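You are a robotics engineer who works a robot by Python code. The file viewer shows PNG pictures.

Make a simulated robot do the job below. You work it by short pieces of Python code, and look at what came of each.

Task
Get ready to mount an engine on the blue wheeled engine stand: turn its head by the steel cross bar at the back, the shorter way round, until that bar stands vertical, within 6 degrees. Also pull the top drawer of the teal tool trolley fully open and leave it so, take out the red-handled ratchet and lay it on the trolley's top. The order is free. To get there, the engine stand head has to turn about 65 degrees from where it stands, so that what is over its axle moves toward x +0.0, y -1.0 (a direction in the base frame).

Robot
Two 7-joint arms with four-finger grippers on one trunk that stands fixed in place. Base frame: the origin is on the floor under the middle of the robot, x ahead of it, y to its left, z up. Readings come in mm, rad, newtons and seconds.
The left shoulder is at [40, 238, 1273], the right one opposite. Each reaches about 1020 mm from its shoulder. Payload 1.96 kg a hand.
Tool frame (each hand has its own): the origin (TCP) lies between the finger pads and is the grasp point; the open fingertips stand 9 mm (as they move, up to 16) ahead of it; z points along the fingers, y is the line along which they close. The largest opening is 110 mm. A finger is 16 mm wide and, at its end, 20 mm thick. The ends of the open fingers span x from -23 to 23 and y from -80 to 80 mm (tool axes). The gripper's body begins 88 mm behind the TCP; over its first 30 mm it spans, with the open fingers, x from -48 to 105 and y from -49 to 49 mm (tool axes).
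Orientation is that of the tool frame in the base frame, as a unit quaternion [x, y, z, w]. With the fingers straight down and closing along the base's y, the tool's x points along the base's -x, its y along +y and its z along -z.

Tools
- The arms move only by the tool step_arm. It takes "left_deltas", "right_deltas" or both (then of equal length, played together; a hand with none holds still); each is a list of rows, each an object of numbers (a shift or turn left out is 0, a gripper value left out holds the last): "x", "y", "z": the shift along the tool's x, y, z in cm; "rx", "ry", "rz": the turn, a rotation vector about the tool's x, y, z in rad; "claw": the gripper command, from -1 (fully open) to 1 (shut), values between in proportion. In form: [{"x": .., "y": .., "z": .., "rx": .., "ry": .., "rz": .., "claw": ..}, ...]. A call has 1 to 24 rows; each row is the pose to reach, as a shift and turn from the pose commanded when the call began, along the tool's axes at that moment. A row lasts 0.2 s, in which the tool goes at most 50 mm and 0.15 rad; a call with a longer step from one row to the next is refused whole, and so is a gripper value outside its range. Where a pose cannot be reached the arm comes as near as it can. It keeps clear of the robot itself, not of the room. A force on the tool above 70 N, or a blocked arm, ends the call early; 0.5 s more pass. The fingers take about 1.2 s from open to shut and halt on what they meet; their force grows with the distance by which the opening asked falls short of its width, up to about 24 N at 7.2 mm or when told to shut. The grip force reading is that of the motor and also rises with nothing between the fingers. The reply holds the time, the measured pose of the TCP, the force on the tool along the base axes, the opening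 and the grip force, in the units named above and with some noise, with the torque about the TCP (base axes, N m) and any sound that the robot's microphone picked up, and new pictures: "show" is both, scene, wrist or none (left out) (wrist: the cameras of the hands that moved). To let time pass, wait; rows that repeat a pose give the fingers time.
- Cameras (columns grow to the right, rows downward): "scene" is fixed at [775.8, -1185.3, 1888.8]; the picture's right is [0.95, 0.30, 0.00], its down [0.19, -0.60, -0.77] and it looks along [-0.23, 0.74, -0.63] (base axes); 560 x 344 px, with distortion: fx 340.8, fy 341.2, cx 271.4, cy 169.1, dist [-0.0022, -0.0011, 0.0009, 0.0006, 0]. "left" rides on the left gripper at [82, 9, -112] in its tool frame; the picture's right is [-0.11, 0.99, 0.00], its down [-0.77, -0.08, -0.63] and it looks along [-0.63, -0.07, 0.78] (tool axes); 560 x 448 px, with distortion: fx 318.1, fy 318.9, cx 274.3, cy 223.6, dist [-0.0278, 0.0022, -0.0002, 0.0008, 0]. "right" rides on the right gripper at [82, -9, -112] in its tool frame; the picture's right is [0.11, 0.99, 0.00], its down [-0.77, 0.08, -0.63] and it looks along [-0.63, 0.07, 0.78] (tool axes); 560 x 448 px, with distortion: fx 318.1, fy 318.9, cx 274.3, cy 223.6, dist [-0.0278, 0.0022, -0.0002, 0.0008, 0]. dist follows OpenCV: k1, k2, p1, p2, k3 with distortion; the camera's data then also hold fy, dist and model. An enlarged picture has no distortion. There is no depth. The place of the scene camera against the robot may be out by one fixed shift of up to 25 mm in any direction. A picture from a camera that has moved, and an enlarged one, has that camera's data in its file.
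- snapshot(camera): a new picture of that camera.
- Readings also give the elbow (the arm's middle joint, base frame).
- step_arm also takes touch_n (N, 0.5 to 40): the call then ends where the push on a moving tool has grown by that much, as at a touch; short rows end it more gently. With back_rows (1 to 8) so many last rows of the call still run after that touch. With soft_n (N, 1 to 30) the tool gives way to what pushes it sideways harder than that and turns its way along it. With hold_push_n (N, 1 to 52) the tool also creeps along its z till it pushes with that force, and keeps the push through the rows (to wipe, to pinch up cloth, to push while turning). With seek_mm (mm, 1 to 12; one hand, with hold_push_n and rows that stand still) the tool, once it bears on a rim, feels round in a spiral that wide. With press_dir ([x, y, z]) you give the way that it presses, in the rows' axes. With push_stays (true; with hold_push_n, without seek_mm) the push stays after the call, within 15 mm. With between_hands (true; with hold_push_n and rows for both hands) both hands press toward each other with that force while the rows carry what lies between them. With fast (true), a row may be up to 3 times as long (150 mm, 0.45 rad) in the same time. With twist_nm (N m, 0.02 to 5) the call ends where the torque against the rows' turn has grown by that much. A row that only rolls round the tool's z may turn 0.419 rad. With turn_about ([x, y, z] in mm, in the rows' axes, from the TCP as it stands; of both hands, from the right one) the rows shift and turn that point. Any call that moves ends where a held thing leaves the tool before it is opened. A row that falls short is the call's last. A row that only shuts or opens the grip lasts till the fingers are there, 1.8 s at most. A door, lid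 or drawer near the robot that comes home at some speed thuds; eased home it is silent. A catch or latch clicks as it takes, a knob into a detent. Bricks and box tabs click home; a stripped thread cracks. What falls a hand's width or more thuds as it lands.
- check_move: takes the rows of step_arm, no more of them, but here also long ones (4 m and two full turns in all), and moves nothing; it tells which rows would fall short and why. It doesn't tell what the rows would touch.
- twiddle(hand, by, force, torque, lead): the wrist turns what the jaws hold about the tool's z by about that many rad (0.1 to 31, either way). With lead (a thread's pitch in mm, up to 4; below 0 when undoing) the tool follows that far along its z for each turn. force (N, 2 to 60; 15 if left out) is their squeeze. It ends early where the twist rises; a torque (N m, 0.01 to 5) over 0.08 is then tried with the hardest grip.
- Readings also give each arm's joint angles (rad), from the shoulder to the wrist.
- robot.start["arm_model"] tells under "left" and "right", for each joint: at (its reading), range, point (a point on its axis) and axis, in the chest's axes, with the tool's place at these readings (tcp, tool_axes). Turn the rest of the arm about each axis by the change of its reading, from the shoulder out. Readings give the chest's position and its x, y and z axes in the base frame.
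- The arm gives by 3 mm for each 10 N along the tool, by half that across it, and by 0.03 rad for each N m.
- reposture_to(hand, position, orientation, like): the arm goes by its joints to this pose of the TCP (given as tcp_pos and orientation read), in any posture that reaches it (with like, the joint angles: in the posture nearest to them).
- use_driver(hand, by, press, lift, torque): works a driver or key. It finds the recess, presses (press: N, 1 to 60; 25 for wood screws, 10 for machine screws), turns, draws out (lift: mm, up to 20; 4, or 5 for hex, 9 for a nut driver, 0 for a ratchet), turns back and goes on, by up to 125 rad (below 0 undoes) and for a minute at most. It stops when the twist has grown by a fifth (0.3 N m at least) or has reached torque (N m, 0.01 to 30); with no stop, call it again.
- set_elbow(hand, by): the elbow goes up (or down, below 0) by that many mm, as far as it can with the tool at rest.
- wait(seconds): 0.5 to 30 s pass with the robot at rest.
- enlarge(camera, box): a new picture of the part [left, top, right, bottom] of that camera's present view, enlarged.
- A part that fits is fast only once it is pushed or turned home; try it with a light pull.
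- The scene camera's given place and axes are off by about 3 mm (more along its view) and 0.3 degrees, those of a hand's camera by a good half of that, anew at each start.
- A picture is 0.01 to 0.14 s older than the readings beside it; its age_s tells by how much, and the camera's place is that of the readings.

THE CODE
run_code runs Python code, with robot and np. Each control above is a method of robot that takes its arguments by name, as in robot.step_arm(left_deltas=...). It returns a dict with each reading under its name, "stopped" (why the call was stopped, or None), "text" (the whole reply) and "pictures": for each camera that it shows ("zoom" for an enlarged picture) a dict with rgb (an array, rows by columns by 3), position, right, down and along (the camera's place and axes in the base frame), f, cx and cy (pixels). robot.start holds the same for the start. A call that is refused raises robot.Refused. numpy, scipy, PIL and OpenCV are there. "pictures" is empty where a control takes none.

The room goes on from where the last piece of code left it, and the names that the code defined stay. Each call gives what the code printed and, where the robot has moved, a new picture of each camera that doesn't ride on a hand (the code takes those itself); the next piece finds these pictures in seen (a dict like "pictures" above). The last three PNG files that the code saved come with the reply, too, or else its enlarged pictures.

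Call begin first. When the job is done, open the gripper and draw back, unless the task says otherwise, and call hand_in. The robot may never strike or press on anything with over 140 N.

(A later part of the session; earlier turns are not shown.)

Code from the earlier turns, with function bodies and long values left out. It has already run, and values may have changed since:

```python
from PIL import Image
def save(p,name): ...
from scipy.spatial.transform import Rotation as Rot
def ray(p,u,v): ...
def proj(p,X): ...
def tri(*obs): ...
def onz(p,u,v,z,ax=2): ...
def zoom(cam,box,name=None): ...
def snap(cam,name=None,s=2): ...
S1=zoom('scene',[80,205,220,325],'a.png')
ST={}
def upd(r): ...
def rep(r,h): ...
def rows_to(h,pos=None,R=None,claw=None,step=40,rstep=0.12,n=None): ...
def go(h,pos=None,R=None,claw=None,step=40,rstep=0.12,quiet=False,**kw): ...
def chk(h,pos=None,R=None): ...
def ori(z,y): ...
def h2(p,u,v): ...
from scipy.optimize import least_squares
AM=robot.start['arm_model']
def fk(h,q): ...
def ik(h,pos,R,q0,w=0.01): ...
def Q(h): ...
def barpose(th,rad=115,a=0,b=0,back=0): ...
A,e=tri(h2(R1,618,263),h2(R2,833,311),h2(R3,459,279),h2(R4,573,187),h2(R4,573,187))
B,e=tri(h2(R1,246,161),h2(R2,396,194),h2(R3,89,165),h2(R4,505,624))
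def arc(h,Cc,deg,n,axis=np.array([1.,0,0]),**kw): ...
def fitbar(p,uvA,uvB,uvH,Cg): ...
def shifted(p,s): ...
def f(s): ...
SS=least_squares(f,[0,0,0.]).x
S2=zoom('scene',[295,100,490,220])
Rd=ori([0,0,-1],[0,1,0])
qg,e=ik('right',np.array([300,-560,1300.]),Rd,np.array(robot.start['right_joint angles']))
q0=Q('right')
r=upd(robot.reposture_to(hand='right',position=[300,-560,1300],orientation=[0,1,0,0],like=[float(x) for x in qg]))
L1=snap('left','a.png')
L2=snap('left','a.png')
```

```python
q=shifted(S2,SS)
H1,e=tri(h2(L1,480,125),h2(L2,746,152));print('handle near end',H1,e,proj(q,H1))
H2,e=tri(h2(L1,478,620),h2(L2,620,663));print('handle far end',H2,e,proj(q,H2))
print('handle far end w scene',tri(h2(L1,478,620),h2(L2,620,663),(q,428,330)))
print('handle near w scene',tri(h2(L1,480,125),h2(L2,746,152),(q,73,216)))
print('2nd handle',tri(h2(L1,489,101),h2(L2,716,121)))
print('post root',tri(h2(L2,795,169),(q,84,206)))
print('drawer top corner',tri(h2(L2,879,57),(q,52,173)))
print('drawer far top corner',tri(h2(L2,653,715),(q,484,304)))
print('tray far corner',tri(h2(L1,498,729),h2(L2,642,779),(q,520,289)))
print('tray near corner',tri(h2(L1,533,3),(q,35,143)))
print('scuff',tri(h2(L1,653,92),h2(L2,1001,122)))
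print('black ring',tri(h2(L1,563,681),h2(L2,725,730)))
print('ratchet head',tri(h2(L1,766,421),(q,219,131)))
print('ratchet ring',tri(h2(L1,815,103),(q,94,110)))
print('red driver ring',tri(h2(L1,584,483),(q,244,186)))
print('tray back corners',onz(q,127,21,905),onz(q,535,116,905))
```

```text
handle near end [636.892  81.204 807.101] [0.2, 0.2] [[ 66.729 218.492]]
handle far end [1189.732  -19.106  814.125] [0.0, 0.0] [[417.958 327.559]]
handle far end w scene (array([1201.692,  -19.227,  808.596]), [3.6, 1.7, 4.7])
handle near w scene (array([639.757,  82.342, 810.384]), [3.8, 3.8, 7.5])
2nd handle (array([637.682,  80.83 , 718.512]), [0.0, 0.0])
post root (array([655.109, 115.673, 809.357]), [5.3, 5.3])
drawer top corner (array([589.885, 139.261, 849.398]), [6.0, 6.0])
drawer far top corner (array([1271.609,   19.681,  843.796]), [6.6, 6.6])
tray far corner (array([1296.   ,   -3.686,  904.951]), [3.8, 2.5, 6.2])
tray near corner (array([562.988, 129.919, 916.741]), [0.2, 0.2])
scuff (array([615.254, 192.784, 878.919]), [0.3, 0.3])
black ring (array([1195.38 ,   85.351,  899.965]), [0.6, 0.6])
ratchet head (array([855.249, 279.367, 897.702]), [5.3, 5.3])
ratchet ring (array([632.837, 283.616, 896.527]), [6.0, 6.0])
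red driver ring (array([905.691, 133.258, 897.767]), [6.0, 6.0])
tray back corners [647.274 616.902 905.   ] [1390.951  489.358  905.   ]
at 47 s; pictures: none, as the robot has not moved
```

```python
go('left',[560,260,1200],Rd)
u=H2-H1;u[2]=0;u/=np.linalg.norm(u);n=np.array([u[1],-u[0],0]);print(u,n)
Z=np.array([0,0,1.])
def hpose(s=100,pull=0,tilt=18,yaw=10,back=0):
    t=np.radians(tilt);w=np.radians(yaw)
    m=-n*np.cos(t)-Z*np.sin(t);y=-n*np.sin(t)+Z*np.cos(t)
    z=np.cos(w)*m+np.sin(w)*u
    return H1+u*s+n*pull-z*back,ori(z,y)
q=Q('right')
for pull,bk in((0,90),(0,0),(150,0),(300,0),(400,0),(400,50)):
    p,R=hpose(pull=pull,back=bk);q,e=ik('right',p,R,q);pts=fk('right',q)[2];print(pull,bk,p,q,round(e,3),pts[3],pts[5])
p,R=hpose(back=90)
chk('right',[600,-250,1150],R)
```

```text
left t 48.6 pos [558.2, 260.1, 1198.3] z [ 0.   -0.01 -1.  ] y [-0.004  1.    -0.01 ] F [-0.5, 0.0, -0.3] T [0.02, -0.02, -0.01] gap 110.0 gf 0.1 elb [347.8, 532.7, 1394.1] stop None
    ["left joints allow a turn about the tool's z of: [0.175, -6.283]"]
[ 0.984 -0.179  0.   ] [-0.179 -0.984  0.   ]
0 90 [704.859 -16.799 834.49 ] [ 1.414 -0.344  2.516  1.168 -0.232 -1.827 -0.489] 0.0 [ 453.692 -108.066 1180.053] [ 627.84  -219.739  903.938]
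0 0 [735.286  63.351 807.101] [ 1.293 -0.351  2.516  0.825 -0.345 -1.536 -0.481] 0.062 [ 438.481 -104.824 1130.909] [ 664.201 -142.834  872.755]
150 0 [708.506 -84.239 807.101] [ 1.349 -0.21   2.516  1.059 -0.287 -1.861 -0.477] 0.0 [ 460.169 -165.844 1150.339] [ 631.492 -287.178  876.543]
300 0 [ 681.727 -231.829  807.101] [ 1.335  0.02   2.516  1.037 -0.336 -2.068 -0.421] 0.0 [ 463.354 -267.27  1143.01 ] [ 604.707 -434.766  876.547]
400 0 [ 663.873 -330.222  807.101] [ 1.292  0.194  2.516  0.908 -0.368 -2.168 -0.337] 0.0 [ 446.233 -343.363 1128.034] [ 586.849 -533.156  876.551]
400 50 [ 646.97  -374.75   822.317] [ 1.311  0.264  2.516  0.917 -0.378 -2.248 -0.304] 0.0 [ 440.783 -373.377 1137.964] [ 569.945 -577.685  891.767]
every row is in reach
at 49 s; pictures: scene
```

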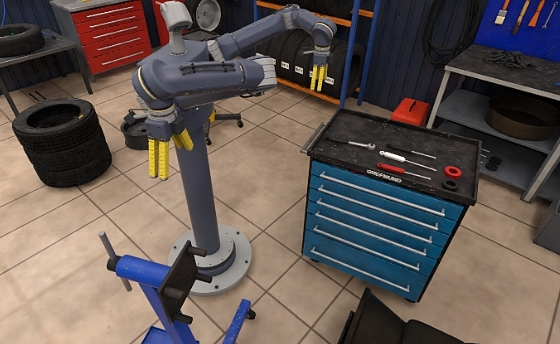

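```python
p,R=hpose(back=110)
go('right',[620,-230,1100],R)
print(Q('right'))
chk('right',p,R)
go('right',p,R,claw=-0.1)
print(Q('right'))
Rb=snap('right','a.png')
print(proj(Rb,[H1,H2,H1+100*u])*2)
```

```text
right t 52.4 pos [620.3, -227.3, 1103.9] z [ 0.339  0.893 -0.297] y [0.05  0.298 0.953] F [0.2, 0.9, 1.0] T [0.05, 0.02, -0.01] gap 110.0 gf 0.0 elb [451.1, -231.1, 1437.5] stop None
    ["right joints allow a turn about the tool's z of: [3.491, -3.142]"]
[ 2.012 -0.059  2.525  1.798 -0.572 -2.243 -0.445]
every row is in reach
right t 54.8 pos [695.7, -39.0, 840.3] z [ 0.336  0.892 -0.304] y [0.054 0.304 0.951] F [0.4, 0.0, 0.2] T [0.02, 0.0, 0.0] gap 61.7 gf 2.3 elb [459.0, -117.9, 1191.0] stop None
    ["right joints allow a turn about the tool's z of: [3.491, -2.618]"]
[ 1.436 -0.318  2.534  1.225 -0.243 -1.881 -0.501]
[[ 593.86  -121.422]
 [ 502.973  698.256]
 [ 550.318  237.361]]
at 55 s; pictures: scene, a.png
```

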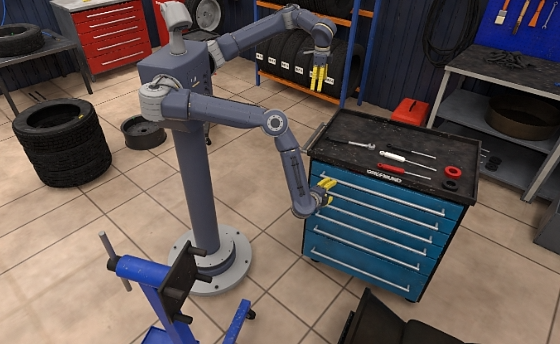

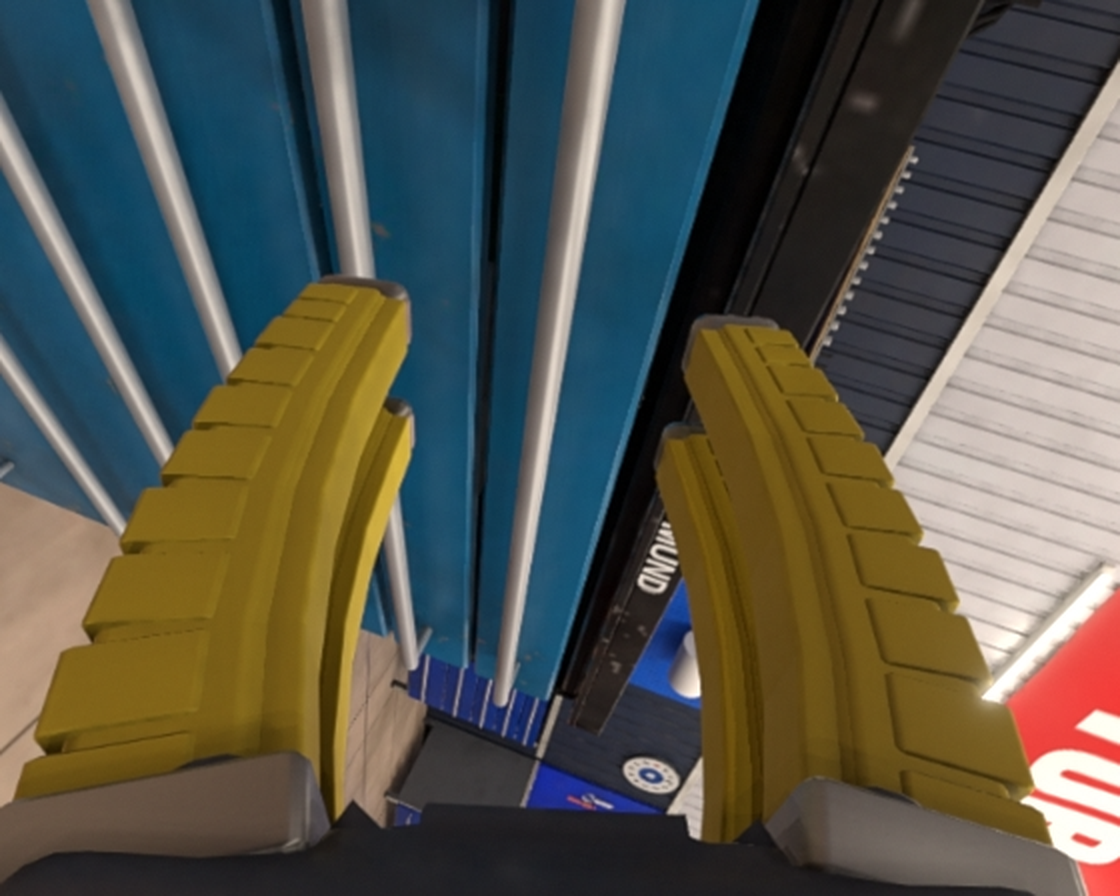

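```python
def barcent(p,v,u0,w=14):
    im=p['rgb'][int(v)].astype(float);seg=im[int(u0-w):int(u0+w)]
    m=(seg[:,0]>0.72*seg[:,2])&(seg[:,0]>55)
    idx=np.where(m)[0];return (idx.mean()+int(u0-w),len(idx))
obs=[]
for v,u0 in((5,300),(60,291),(120,283),(200,270),(280,260),(330,253)):
    c=barcent(Rb,v,u0,18);print(v,c);obs.append((Rb,c[0],v))
obs+= [h2(L1,480,130),h2(L1,478,615),h2(L1,479,370),h2(L2,745,156),h2(L2,621,660)]
def linefit(obs,H1,u):
    n=np.array([u[1],-u[0],0])
    def mk(s):
        uu=Rot.from_rotvec([0,0,s[2]]).apply(u);return H1+n*s[0]+Z*s[1],uu
    def f(s):
        P,uu=mk(s);o=[]
        for p,a_,b_ in obs:
            c,d=ray(p,a_,b_);m=np.cross(d,uu);m/=np.linalg.norm(m)
            dist=np.linalg.norm(np.cross(P-c,uu))/np.linalg.norm(np.cross(d,uu))
            o.append((P-c)@m/dist*318)
        return o
    s=least_squares(f,[0,0,0.]);print(s.x,s.fun);return mk(s.x)
H1,u=linefit(obs,H1,u);n=np.array([u[1],-u[0],0]);print(H1,u)
p,R=hpose(s=90,back=40)
go('right',p,R,step=25,claw=0.15)
Rc=snap('right','a.png')
print(proj(Rc,[H1+u*50,H1+90*u,H1+200*u,H1+400*u])*2+.5)
```

```text
5 (np.float64(299.0), 25)
60 (np.float64(291.5), 22)
120 (np.float64(283.0), 19)
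200 (np.float64(271.5), 16)
280 (np.float64(260.0), 11)
330 (np.float64(252.5), 10)
[0.311 5.746 0.001] [ 0.133  0.355  0.297 -0.014 -0.387 -0.917  0.526 -0.095  0.416 -0.995  0.201]
[636.837  80.898 812.846] [ 0.984 -0.178  0.   ]
right t 56.2 pos [712.6, 30.0, 824.2] z [ 0.336  0.891 -0.305] y [0.056 0.305 0.951] F [0.2, 0.8, -0.1] T [-0.04, -0.05, -0.01] gap 47.8 gf 3.5 elb [443.7, -84.8, 1165.3] stop None
    ["right joints allow a turn about the tool's z of: [3.491, -2.443]"]
[[571.676 192.117]
 [552.564 333.178]
 [523.333 550.112]
 [501.124 715.914]]
at 56 s; pictures: scene, a.png
```

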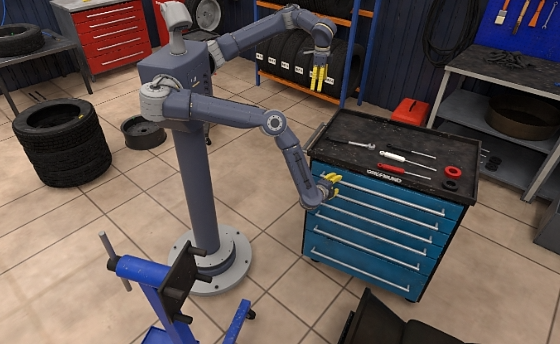

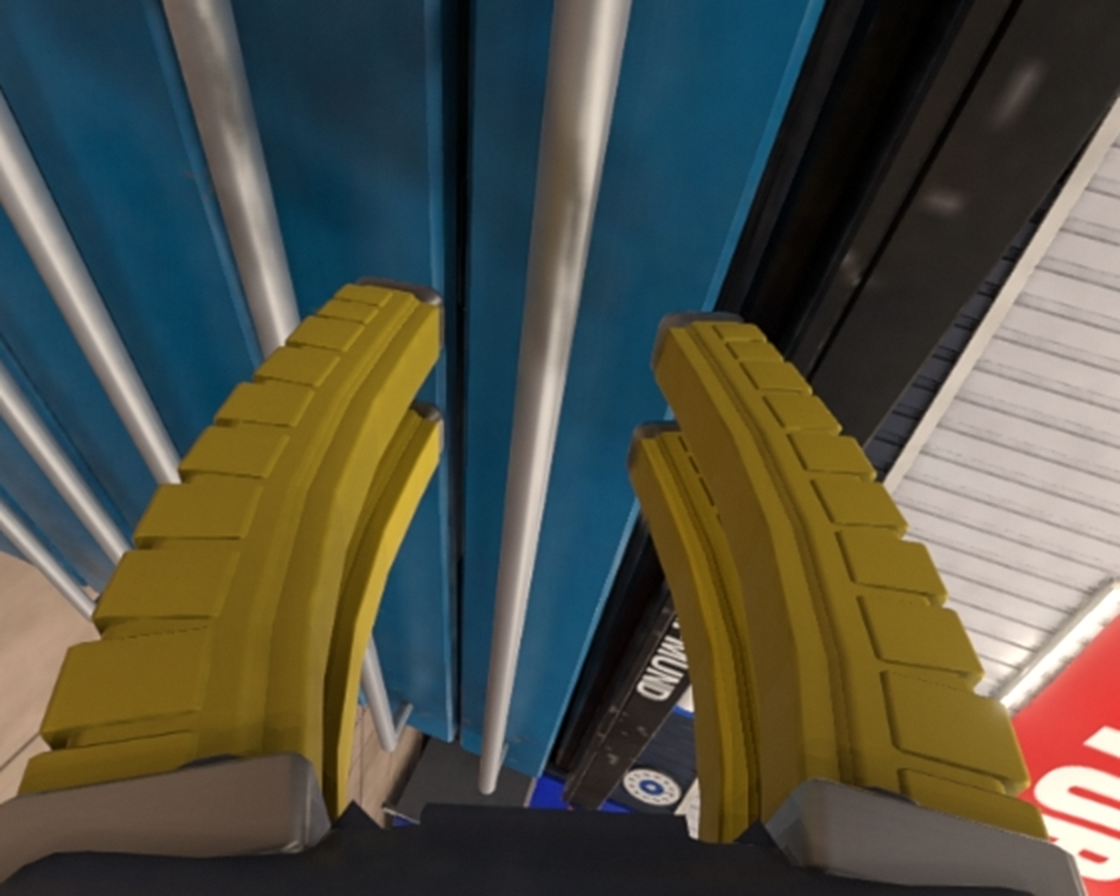

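```python
for v,u0 in((5,295),(60,287),(120,279),(200,268),(280,257),(330,250)):
    c=barcent(Rc,v,u0,26);print(v,c);obs.append((Rc,c[0],v))
H1,u=linefit(obs,H1,u);n=np.array([u[1],-u[0],0]);print(H1,u)
Tbefore=zoom('scene',[280,80,500,320])
p,R=hpose(s=90,back=-2);print(p)
r=go('right',p,R,step=10,touch_n=5)
if not r['stopped']:
    r=upd(robot.step_arm(right_deltas=[dict(claw=1)]*3));rep(r,'right')
Rc=snap('right','a.png')
zoom('scene',[295,150,375,220],'b.png');
```

```text
5 (np.float64(295.5), 38)
60 (np.float64(288.0), 35)
120 (np.float64(280.0), 29)
200 (np.float64(269.0), 23)
280 (np.float64(258.5), 18)
330 (np.float64(251.5), 14)
[-0.166 -0.876 -0.001] [ 1.35   1.532  1.396  0.915  0.309 -0.381  0.373  0.001  0.379 -0.92   0.431 -0.172 -0.396 -0.527 -1.076 -1.15  -1.6  ]
[636.866  81.062 811.97 ] [ 0.984 -0.179  0.   ]
[726.096  66.771 811.361]
right t 58.9 pos [726.2, 68.2, 809.7] z [ 0.337  0.89  -0.307] y [0.056 0.306 0.95 ] F [0.0, -0.2, 0.1] T [0.02, 0.0, 0.0] gap 47.8 gf 3.1 elb [432.6, -79.9, 1142.2] stop None
    ["right joints allow a turn about the tool's z of: [3.491, -2.443]"]
right t 60.6 pos [726.8, 73.3, 808.6] z [ 0.332  0.892 -0.307] y [0.057 0.306 0.95 ] F [4.7, 6.9, 0.2] T [-0.01, 0.04, 0.16] gap 2.7 gf 19.6 elb [430.5, -79.3, 1145.0] stop None
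    ["right joints allow a turn about the tool's z of: [3.491, -2.443]"]
at 61 s; pictures: scene, a.png, b.png
```

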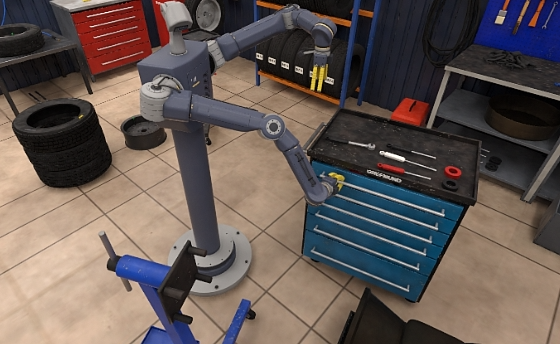

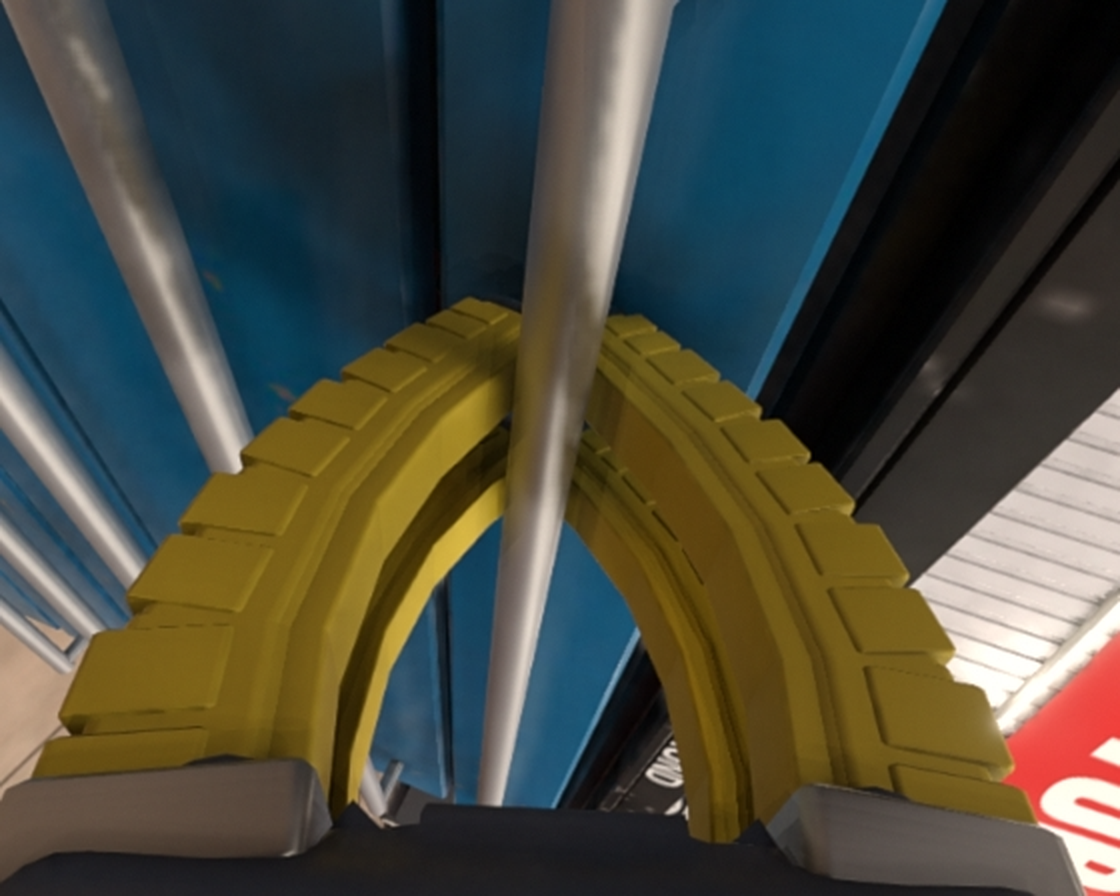

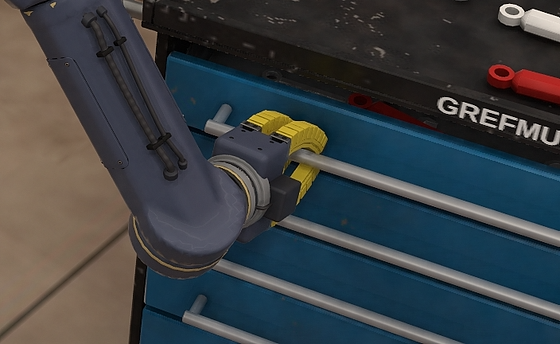

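```python
Pg=ST['right'][0].copy()
def pull(dist,step=8,touch=25):
    r=go('right',ST['right'][0]+n*dist,step=step,touch_n=touch)
    F=np.array(r['right_contact_force']);print('  pulled',(ST['right'][0]-Pg)@n,'lat',(ST['right'][0]-Pg)@u,ST['right'][0][2]-Pg[2],'F n/u/z',F@n,F@u,F[2]);return r
pull(50)
Rc=snap('right','a.png')
zoom('scene',[280,80,500,320],'b.png');
```

```text
right t 63.0 pos [716.5, 22.5, 808.9] z [ 0.339  0.89  -0.306] y [0.056 0.305 0.951] F [1.6, 2.9, 0.2] T [0.01, 0.0, 0.05] gap 0.6 gf 18.9 elb [440.8, -94.2, 1147.9] stop None
    ["right joints allow a turn about the tool's z of: [3.491, -2.618]"]
  pulled 51.82278238101274 lat -1.0626505964772366 0.2999999999999545 F n/u/z -3.1391099540500877 1.0564036616670989 0.2
at 63 s; pictures: scene, a.png, b.png
```

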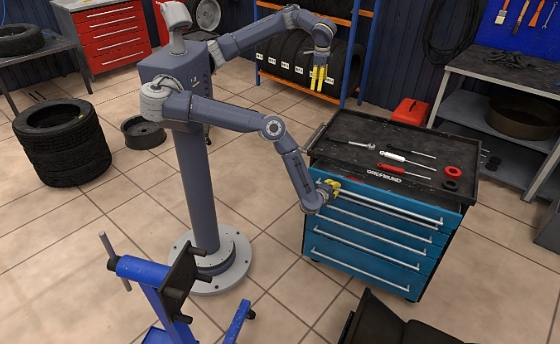

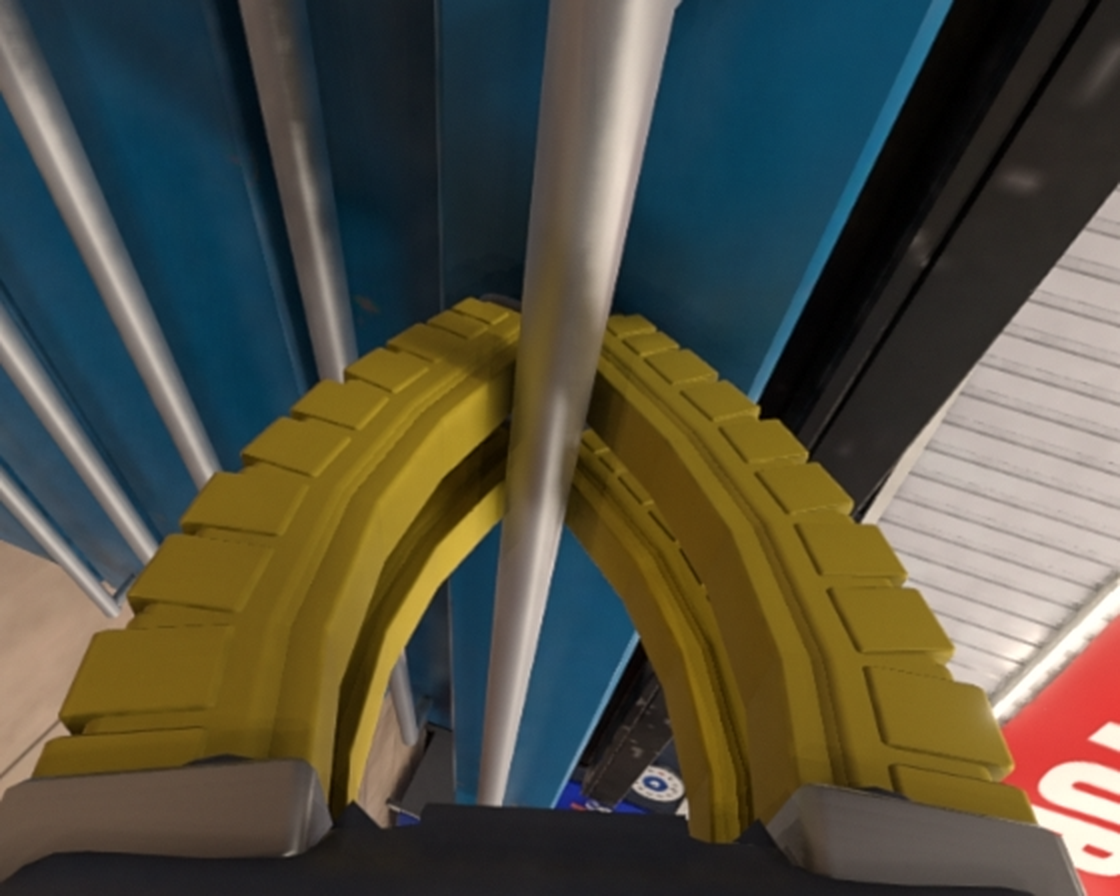

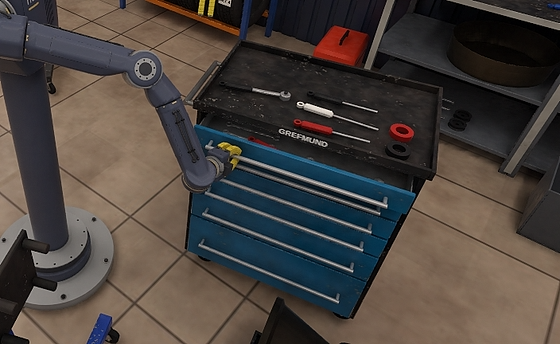

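```python
r=pull(100,touch=10)
if not r['stopped']: r=pull(100,touch=10)
zoom('scene',[280,80,500,320],'b.png');
```

```text
right t 67.6 pos [698.8, -76.0, 808.3] z [ 0.336  0.891 -0.305] y [0.061 0.303 0.951] F [-0.5, 3.4, -0.2] T [0.09, 0.07, 0.04] gap 0.5 gf 18.5 elb [455.2, -145.4, 1153.3] stop None
    ["right joints allow a turn about the tool's z of: [3.491, -2.443]"]
  pulled 151.9003001019306 lat -0.8881604266246055 -0.3000000000000682 F n/u/z -3.2560581050665545 -1.0991294811942744 -0.2
right t 72.0 pos [683.0, -175.1, 809.4] z [ 0.338  0.891 -0.304] y [0.057 0.303 0.951] F [1.7, 1.6, 0.9] T [0.08, 0.05, 0.03] gap 0.1 gf 18.5 elb [458.6, -197.0, 1136.3] stop None
    ["right joints allow a turn about the tool's z of: [3.491, -3.491]"]
  pulled 252.22887422674273 lat 1.2629355921680652 0.7999999999999545 F n/u/z -1.8778644105430833 1.3869481805805428 0.9
at 72 s; pictures: scene, b.png
```

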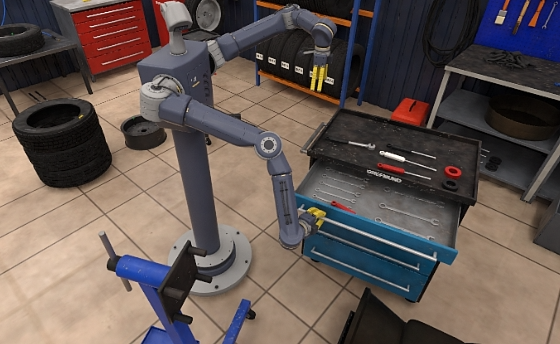

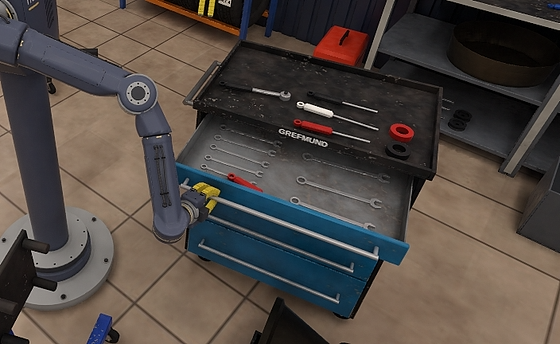

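```python
r=pull(80,step=4,touch=9)
if not r['stopped']: r=pull(80,step=4,touch=9)
zoom('scene',[280,80,500,320],'b.png');
```

```text
right t 76.4 pos [667.1, -254.4, 809.2] z [ 0.338  0.891 -0.303] y [0.057 0.302 0.952] F [1.0, 1.4, -0.3] T [0.12, 0.06, 0.06] gap 0.1 gf 18.9 elb [458.7, -254.0, 1122.0] stop None
    ["right joints allow a turn about the tool's z of: [3.491, -3.665]"]
  pulled 333.09357770138126 lat -0.22021374582354025 0.6000000000000227 F n/u/z -1.55607437768671 0.7339158883052723 -0.3
right t 77.8 pos [665.0, -258.5, 808.6] z [ 0.335  0.892 -0.305] y [0.057 0.304 0.951] F [0.7, 5.8, -0.8] T [0.08, 0.02, 0.07] gap 0.1 gf 19.0 elb [457.7, -256.3, 1123.2] stop stopped in row 4 (right hand): the force on the tool changed by as much as was asked; the commanded pose now lies on the row's line, as far along as the tool got
    ["right joints allow a turn about the tool's z of: [3.491, -3.665]", "stopped in row 4 (right hand): the force on the tool changed by as much as was asked; the commanded pose now lies on the row's line, as far along as the tool got"]
  pulled 337.50268768499546 lat -1.5542861398089436 0.0 F n/u/z -5.831773848928445 -0.3470068802694061 -0.8
at 78 s; pictures: scene, b.png
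```

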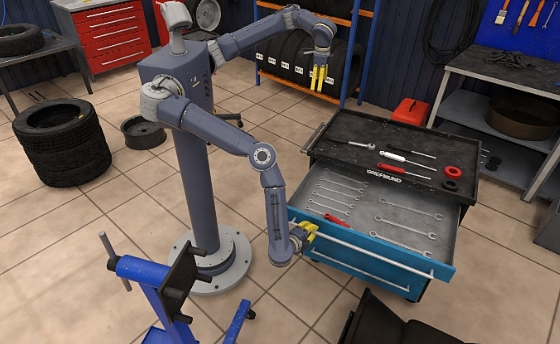

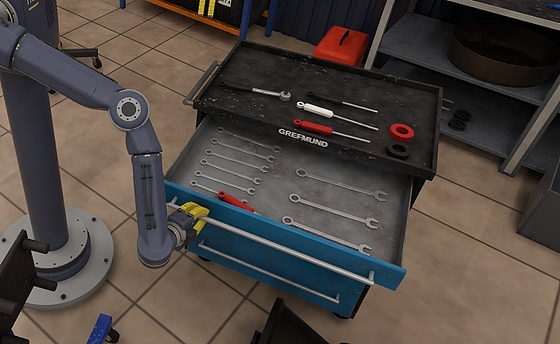

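```python
Ta=zoom('scene',[280,80,500,320])
r=pull(16,step=1.5,touch=12)
Tb=zoom('scene',[280,80,500,320])
def blend(a,b,name):
    Image.fromarray((a['rgb'].astype(float)/2+b['rgb']/2).astype(np.uint8)).resize((1120,688),Image.LANCZOS).save(name)
blend(Ta,Tb,'a.png');blend(Tbefore,Tb,'b.png')
Rc=snap('right','c.png')
```

```text
right t 79.9 pos [664.9, -258.6, 808.6] z [ 0.332  0.894 -0.301] y [0.061 0.299 0.952] F [0.8, 4.2, -0.5] T [0.06, 0.04, 0.08] gap 0.1 gf 18.8 elb [457.3, -257.7, 1121.0] stop stopped in row 8 (right hand): the force on the tool changed by as much as was asked; the commanded pose now lies on the row's line, as far along as the tool got
    ["right joints allow a turn about the tool's z of: [3.316, -3.665]", "stopped in row 8 (right hand): the force on the tool changed by as much as was asked; the commanded pose now lies on the row's line, as far along as the tool got"]
  pulled 337.6189380955065 lat -1.6348208655862337 0.0 F n/u/z -4.275350600989008 0.037111165744645735 -0.5
at 80 s; pictures: scene, a.png, b.png, c.png
```

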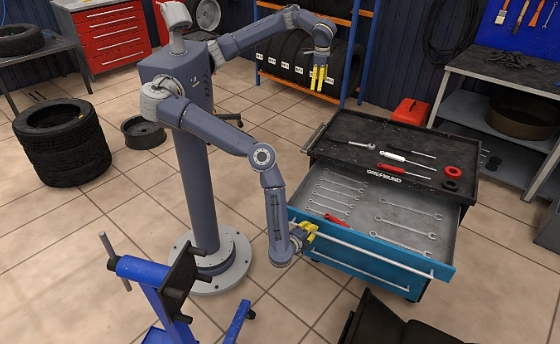

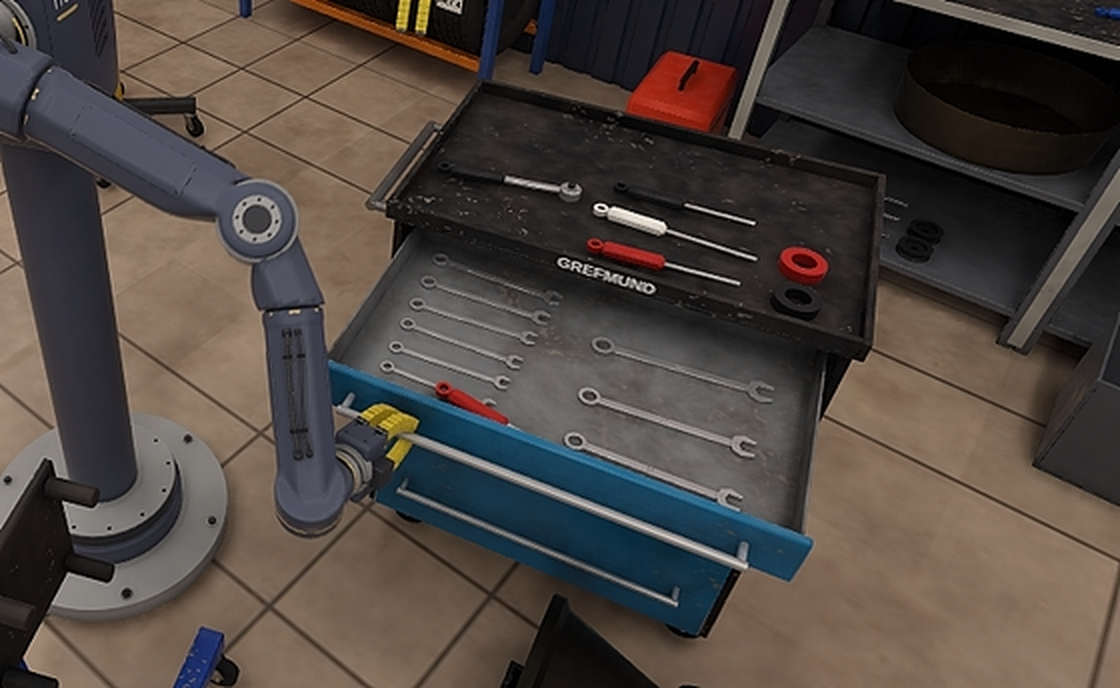

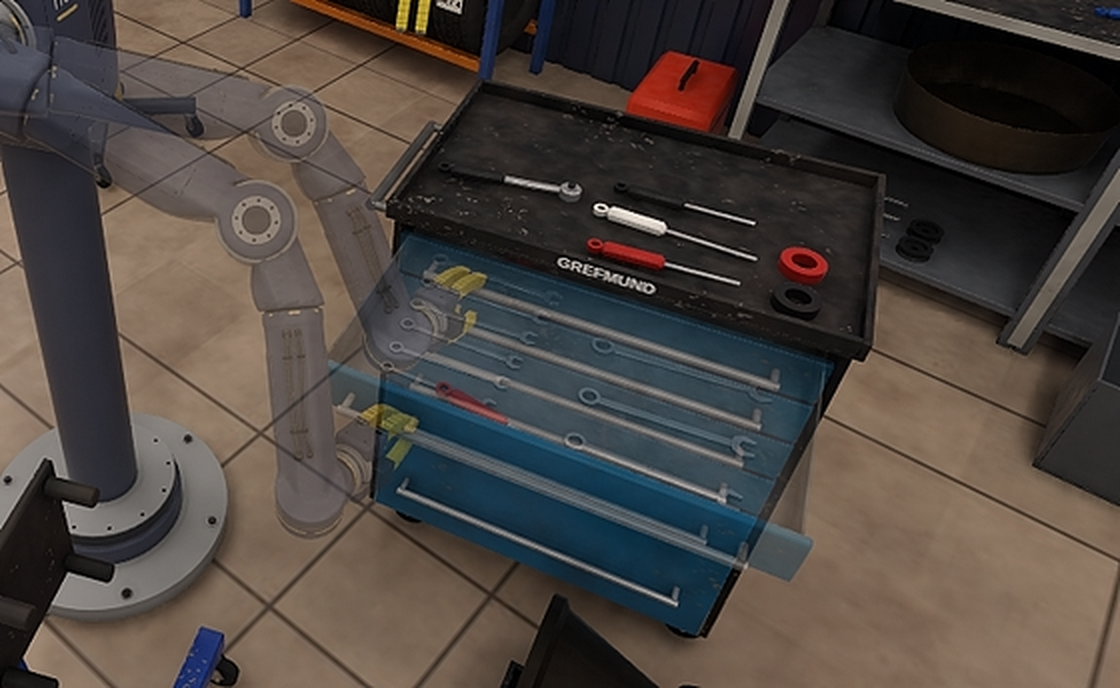

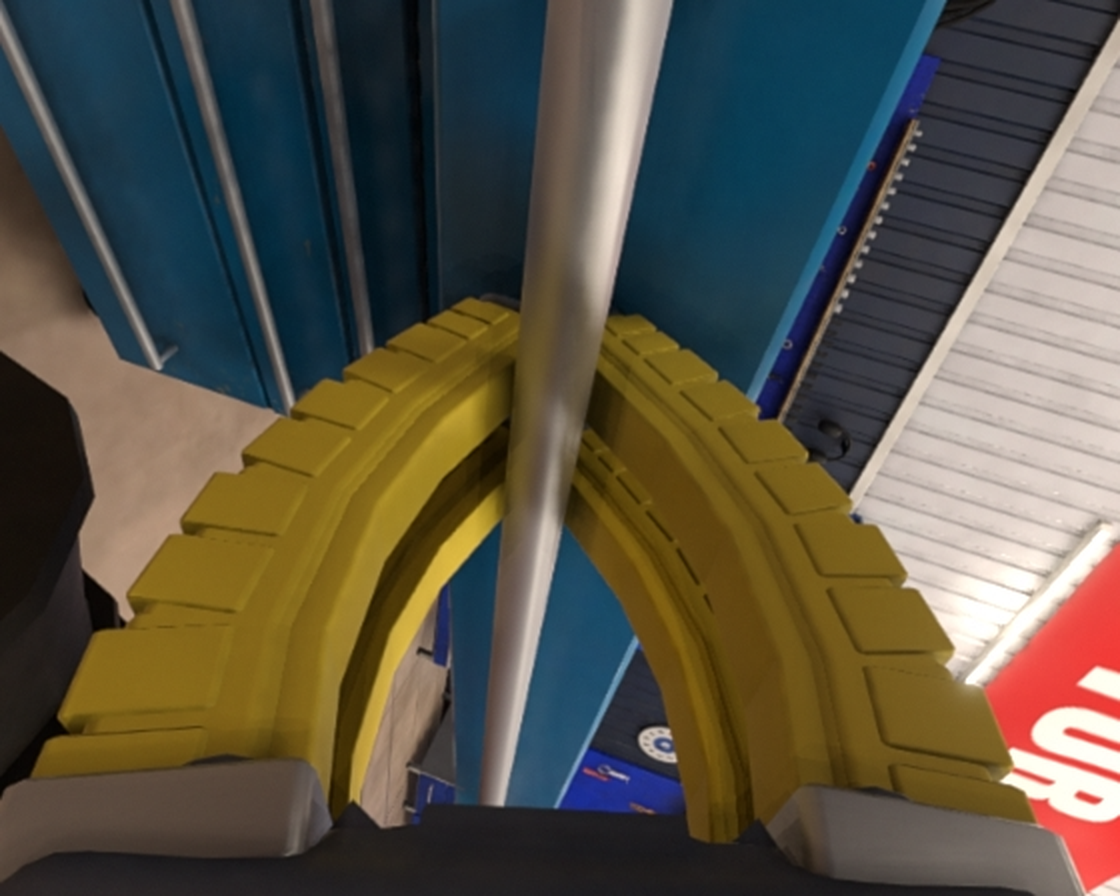

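```python
r=upd(robot.step_arm(right_deltas=[dict(claw=0.6),dict(claw=0.05),dict(claw=0.05)]));rep(r,'right')
p0,Rr=ST['right']
go('right',p0+Rr.apply([0,0,-60]),step=15,touch_n=6)
go('right',ST['right'][0]+[0,0,200],claw=-1)
Rk=ori(u*np.sin(0.15)-Z*np.cos(0.15),-n)
chk('right',[690,-160,1050],Rk)
go('right',[690,-160,1050],Rk)
Rd1=snap('right','a.png')
Tc=zoom('scene',[280,80,500,320]);blend(Tb,Tc,'b.png')
```

```text
right t 81.7 pos [664.4, -260.2, 808.4] z [ 0.334  0.893 -0.301] y [0.057 0.299 0.952] F [-1.2, -3.7, -1.9] T [0.06, -0.06, 0.06] gap 53.2 gf 1.4 elb [457.3, -257.7, 1121.0] stop None
    ["right joints allow a turn about the tool's z of: [3.491, -3.665]"]
right t 84.5 pos [644.7, -314.9, 829.2] z [ 0.339  0.889 -0.307] y [0.056 0.306 0.95 ] F [-0.4, -0.8, -0.6] T [-0.02, -0.01, -0.04] gap 53.5 gf 3.0 elb [462.1, -294.9, 1142.5] stop None
    ["right joints allow a turn about the tool's z of: [3.316, -3.316]"]
right t 86.0 pos [646.0, -314.1, 1027.4] z [ 0.339  0.889 -0.308] y [0.057 0.308 0.95 ] F [-0.7, 0.7, 0.1] T [0.01, -0.02, 0.02] gap 110.0 gf 0.1 elb [478.9, -270.4, 1323.0] stop None
    ["right joints allow a turn about the tool's z of: [3.316, -3.142]"]
right hand would fall short: row 7, 8, 9 (row 7: the arm would meet the robot's body; short by 19.0 mm and 0.14 rad; another posture of the arm reaches the last pose)
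right t 88.0 pos [675.3, -211.7, 1044.2] z [ 0.222  0.361 -0.906] y [0.171 0.9   0.4  ] F [0.7, -0.3, -0.3] T [-0.01, -0.02, 0.01] gap 110.0 gf 0.0 elb [422.9, -83.1, 1434.4] stop None
    ["right hand out of reach, approached as far as the arm can: row 8 (row 8: the arm would meet the robot's body; short by 9.0 mm and 0.07 rad)", "right joints allow a turn about the tool's z of: [3.491, -2.443]"]
at 88 s; pictures: scene, a.png, b.png
```

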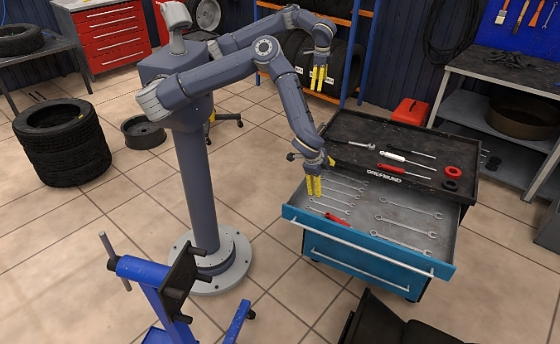

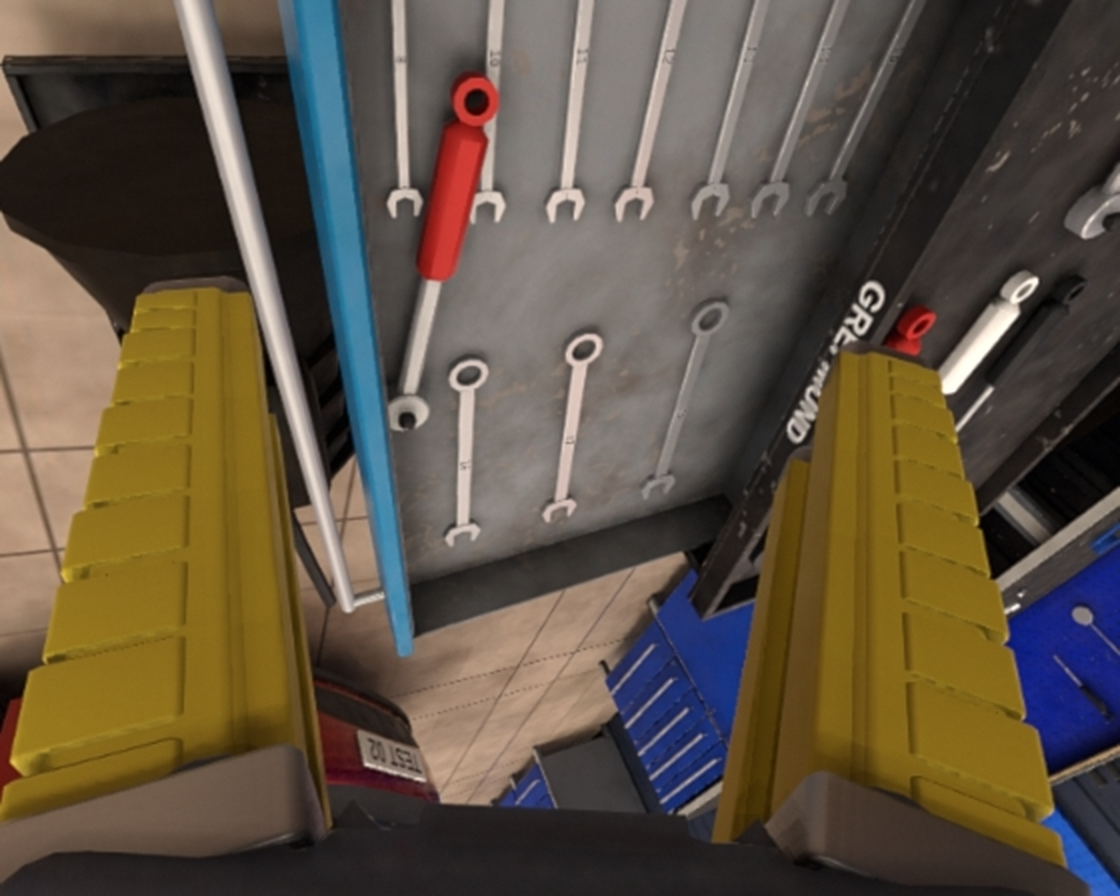

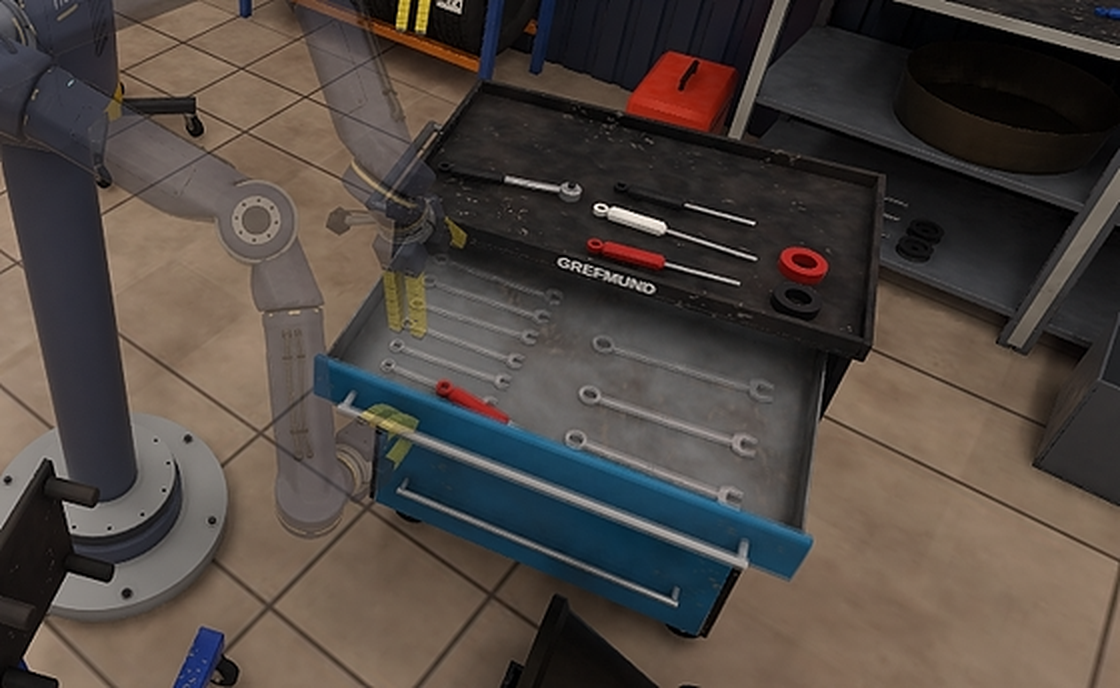

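```python
# refit scene shift with handle ends + stand bar
def f(s):
    q1=shifted(S1,s);q2=shifted(S2,s)
    return np.r_[proj(q1,A)[0]-[244.5,42],proj(q1,B)[0]-[124.5,311],proj(q2,H1)[0]-[73,216],proj(q2,[1195.4,85.4,900])[0]-[446,239],s*0.02]
s=least_squares(f,[0,0,0.]);SS=s.x;print(SS,s.fun)
S4=zoom('scene',[300,185,380,245],'a.png')
q=shifted(Tc,SS)
print(tri(h2(Rd1,475,99),h2(q,443,388)))
print(tri(h2(Rd1,436,274),h2(q,507,419)))
print('floor',tri(h2(Rd1,469,375),h2(q,576,438)),tri(h2(Rd1,584,349),h2(q,590,394)))
for nm,uv in dict(ring=(475,99),hend=(436,274),head=(408,411)).items(): print(nm,onz(*h2(Rd1,*uv),792))
print(Q('right'))
```

```text
[  9.579  -5.854 -11.03 ] [ 1.694 -1.308 -0.486  2.263 -0.438 -1.745 -1.091 -0.024  0.192 -0.117 -0.221]
(array([ 713.282, -151.115,  790.919]), [0.8, 0.8])
(array([ 810.871, -191.658,  794.959]), [2.8, 2.8])
floor (array([ 912.194, -185.425,  783.337]), [0.7, 0.7]) (array([926.534, -89.265, 781.848]), [0.1, 0.1])
ring [ 713.52  -150.915  792.   ]
hend [ 810.098 -193.027  792.   ]
head [ 917.898 -238.326  792.   ]
[ 2.032 -0.41   2.4    1.646 -1.194 -1.375 -0.522]
at 88 s; pictures: a.png
```

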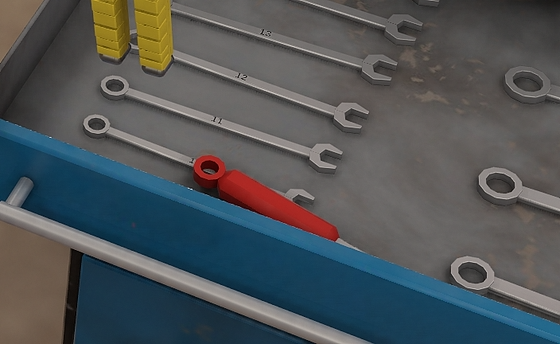

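```python
dr=np.array([918-713.5,-238.3+151,0]);dr/=np.linalg.norm(dr);mr=np.cross(Z,dr)
def gori(d,a,b):
    m=np.cross(Z,d);a=np.radians(a);b=np.radians(b)
    z0=-Z*np.cos(b)-m*np.sin(b);y=m*np.cos(b)-Z*np.sin(b)
    return ori(z0*np.cos(a)+d*np.sin(a),y)
rng=np.random.default_rng(0);rg=np.array(AM['right']['range'])
for P,R in ((np.array([795,-187,800.]),gori(dr,6,6)),(np.array([795,-187,800.]),gori(dr,10,8)),(np.array([720,190,900.]),gori(u,10,-8))):
    w=P-R.apply([0,0,228]);print('wrist dist',np.linalg.norm(w-[40,-238.9,1272.5]))
    sols=[]
    for k in range(14):
        q,e=ik('right',P,R,rng.uniform(rg[:,0],rg[:,1]),w=0.002);sols.append((round(e,3),q))
    for e,q in sorted(sols,key=lambda t:t[0])[:7]: print('  ',e,q,fk('right',q)[2][3])
print(max(np.linalg.norm(fk('right',[1.3,0,1,q4,0,1,0])[2][5]-[40,-238.9,1272.5]) for q4 in np.linspace(0.035,0.6,30)))
```

```text
wrist dist 786.7917791061606
   0.0 [ 1.359 -0.186  2.516  0.308 -2.305 -1.248  0.819] [ 462.95  -176.307 1154.192]
   0.0 [ 1.282 -0.237  1.814  0.308 -1.546 -1.357  0.77 ] [ 457.195 -166.432 1140.21 ]
   0.0 [ 1.209  0.023 -1.265  0.309 -2.569  1.549 -2.879] [ 457.762 -217.564 1124.786]
   0.0 [ 1.245  0.029 -1.539  0.309 -2.283  1.494 -2.837] [ 460.179 -218.791 1131.631]
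   0.0 [ 1.35  -0.016 -2.408  0.309 -1.343  1.312 -2.796] [ 465.892 -209.893 1151.783]
   0.0 [ 1.152 -0.014 -0.758  0.307  1.026 -1.628  1.141] [ 453.493 -210.101 1114.401]
   0.08 [ 1.127 -0.289  0.984  0.507  1.572  1.574  2.952] [ 437.812 -139.066 1103.415]
wrist dist 778.4452487507923
   0.0 [ 1.077  0.017 -0.712  0.494  0.926 -1.712  1.243] [ 441.558 -224.704 1084.47 ]
   0.0 [ 1.024 -0.149  0.103  0.494  0.153 -1.717  1.019] [ 431.251 -176.346 1072.949]
   0.0 [ 1.361  0.056 -2.16   0.494  2.131 -1.295  1.261] [ 469.682 -236.147 1162.219]
   0.0 [ 1.081  0.021 -0.739  0.494  0.95  -1.708  1.248] [ 442.084 -226.01  1085.502]
   0.0 [ 1.096  0.037 -0.839  0.494  1.036 -1.691  1.266] [ 444.062 -230.49  1089.558]
   0.0 [ 1.215  0.091 -1.45   0.495 -2.5    1.534 -2.72 ] [ 457.078 -246.366 1121.537]
   0.068 [ 1.087 -0.334  0.936  0.596  1.571  1.537  2.952] [ 426.772 -119.061 1091.223]
wrist dist 768.4824179545957
   0.0 [ 1.253 -0.293 -1.297  0.627  1.478 -1.579  1.559] [ 436.279  -80.58  1151.231]
   0.0 [ 1.263 -0.29  -1.332  0.627  1.507 -1.564  1.56 ] [ 437.54   -81.409 1154.322]
   0.0 [ 1.221 -0.303 -1.194  0.627  1.391 -1.622  1.552] [ 432.191  -77.45  1142.385]
   0.0 [ 1.378 -0.284 -1.694  0.627  1.812 -1.396  1.546] [ 446.945  -83.427 1188.668]
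   0.0 [ 1.462 -0.305 -1.966  0.627 -1.79   1.265 -2.343] [ 448.938  -76.915 1214.753]
   0.0 [ 1.471 -0.309 -1.996  0.627 -1.752  1.25  -2.34 ] [ 448.865  -75.762 1217.549]
   0.215 [ 0.982 -0.351 -0.629  0.853  2.812  1.917 -2.851] [ 394.669  -68.243 1067.779]
788.6341000534097
at 88 s; pictures: none, as the robot has not moved
```

```python
go('right',[640,-260,1200])
Rk=gori(dr,8,6)
qg,e=ik('right',np.array([660,-230,1200.]),Rk,np.array([1.6,0.1,-2.0,1.0,2.0,-1.4,1.3]));print(qg,e,fk('right',qg)[2][3])
try:
    r=upd(robot.reposture_to(hand='right',position=[660,-230,1200],orientation=[float(x) for x in Rk.as_quat()],like=[float(x) for x in qg]));rep(r,'right');print(Q('right'))
except robot.Refused as ex: print('refused',ex)
```

```text
right t 89.5 pos [641.1, -259.6, 1201.4] z [ 0.224  0.361 -0.905] y [0.169 0.901 0.4  ] F [0.4, 0.3, 0.8] T [0.01, 0.01, -0.02] gap 110.0 gf 0.1 elb [361.8, -125.3, 1559.6] stop None
    ["right joints allow a turn about the tool's z of: [3.316, 0.0]"]
[ 2.177  0.477 -2.19   1.513  2.464 -1.657  1.729] 4.332476207834644e-05 [ 384.035 -418.237 1487.693]
refused it found no way there; nothing moved
at 90 s; pictures: scene
```

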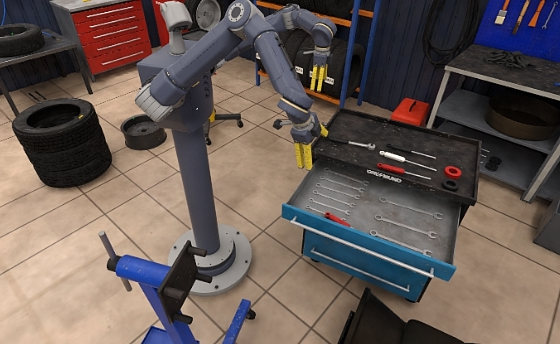

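```python
def ik3(h,pos,R,q0,q3):
    rg=np.array(AM[h]['range']);idx=[0,1,3,4,5,6]
    def mk(x):
        q=np.zeros(7);q[idx]=x;q[2]=q3;return q
    def f(x):
        p,Rq,_=fk(h,mk(x));return np.r_[(p-pos)/100,(Rq*R.inv()).as_rotvec()*3]
    s=least_squares(f,np.clip(q0[idx],rg[idx,0]+.03,rg[idx,1]-.03),bounds=(rg[idx,0]+.02,rg[idx,1]-.02));return mk(s.x),np.linalg.norm(s.fun)
Pm=np.array([790,-380,1170.])
chk('right',Pm,Rk)
go('right',Pm,Rk)
q=Q('right');print(q);path=[]
for q3 in np.linspace(q[2],-2.0,8)[1:]:
    qq=q.copy()
    for k in np.linspace(q[2],q3,4)[1:]: qq,e=ik3('right',Pm,Rk,qq,k)
    dev=np.linalg.norm(fk('right',(q+qq)/2)[0]-Pm)
    print(qq,round(e,4),fk('right',qq)[2][3],round(dev));q=qq;path.append(qq)
```

```text
every row is in reach
right t 91.0 pos [788.3, -377.9, 1168.4] z [ 0.085 -0.143 -0.986] y [ 0.394  0.914 -0.099] F [0.4, -0.2, 1.0] T [0.01, 0.03, 0.02] gap 110.0 gf 0.0 elb [459.6, -195.9, 1411.0] stop None
    ["right joints allow a turn about the tool's z of: [2.618, -3.316]"]
[ 1.934 -0.159  2.157  0.834 -1.812 -1.564  0.346]
[ 1.733 -0.215  1.563  0.822 -1.129 -1.883  0.38 ] 0.0 [ 473.43  -177.004 1343.948] 12
[ 1.534 -0.153  0.969  0.821 -0.367 -2.281  0.634] 0.0 [ 481.76  -198.478 1275.208] 8
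[ 1.401  0.015  0.375  0.821  0.607 -2.733  1.17 ] 0.0 [ 480.962 -257.82  1227.927] 9
[ 1.402  0.228 -0.218  0.772  1.415 -2.842  1.572] 0.058 [ 471.852 -331.832 1231.734] 16
[ 1.49   0.413 -0.812  0.821  1.84  -2.578  1.607] 0.0 [ 455.317 -394.45  1261.725] 14
[ 1.678  0.497 -1.406  0.821  2.087 -2.186  1.453] 0.0 [ 441.473 -421.268 1321.156] 11
[ 1.884  0.473 -2.     0.822  2.376 -1.84   1.269] 0.0 [ 431.933 -413.69  1384.962] 11
at 91 s; pictures: scene
```

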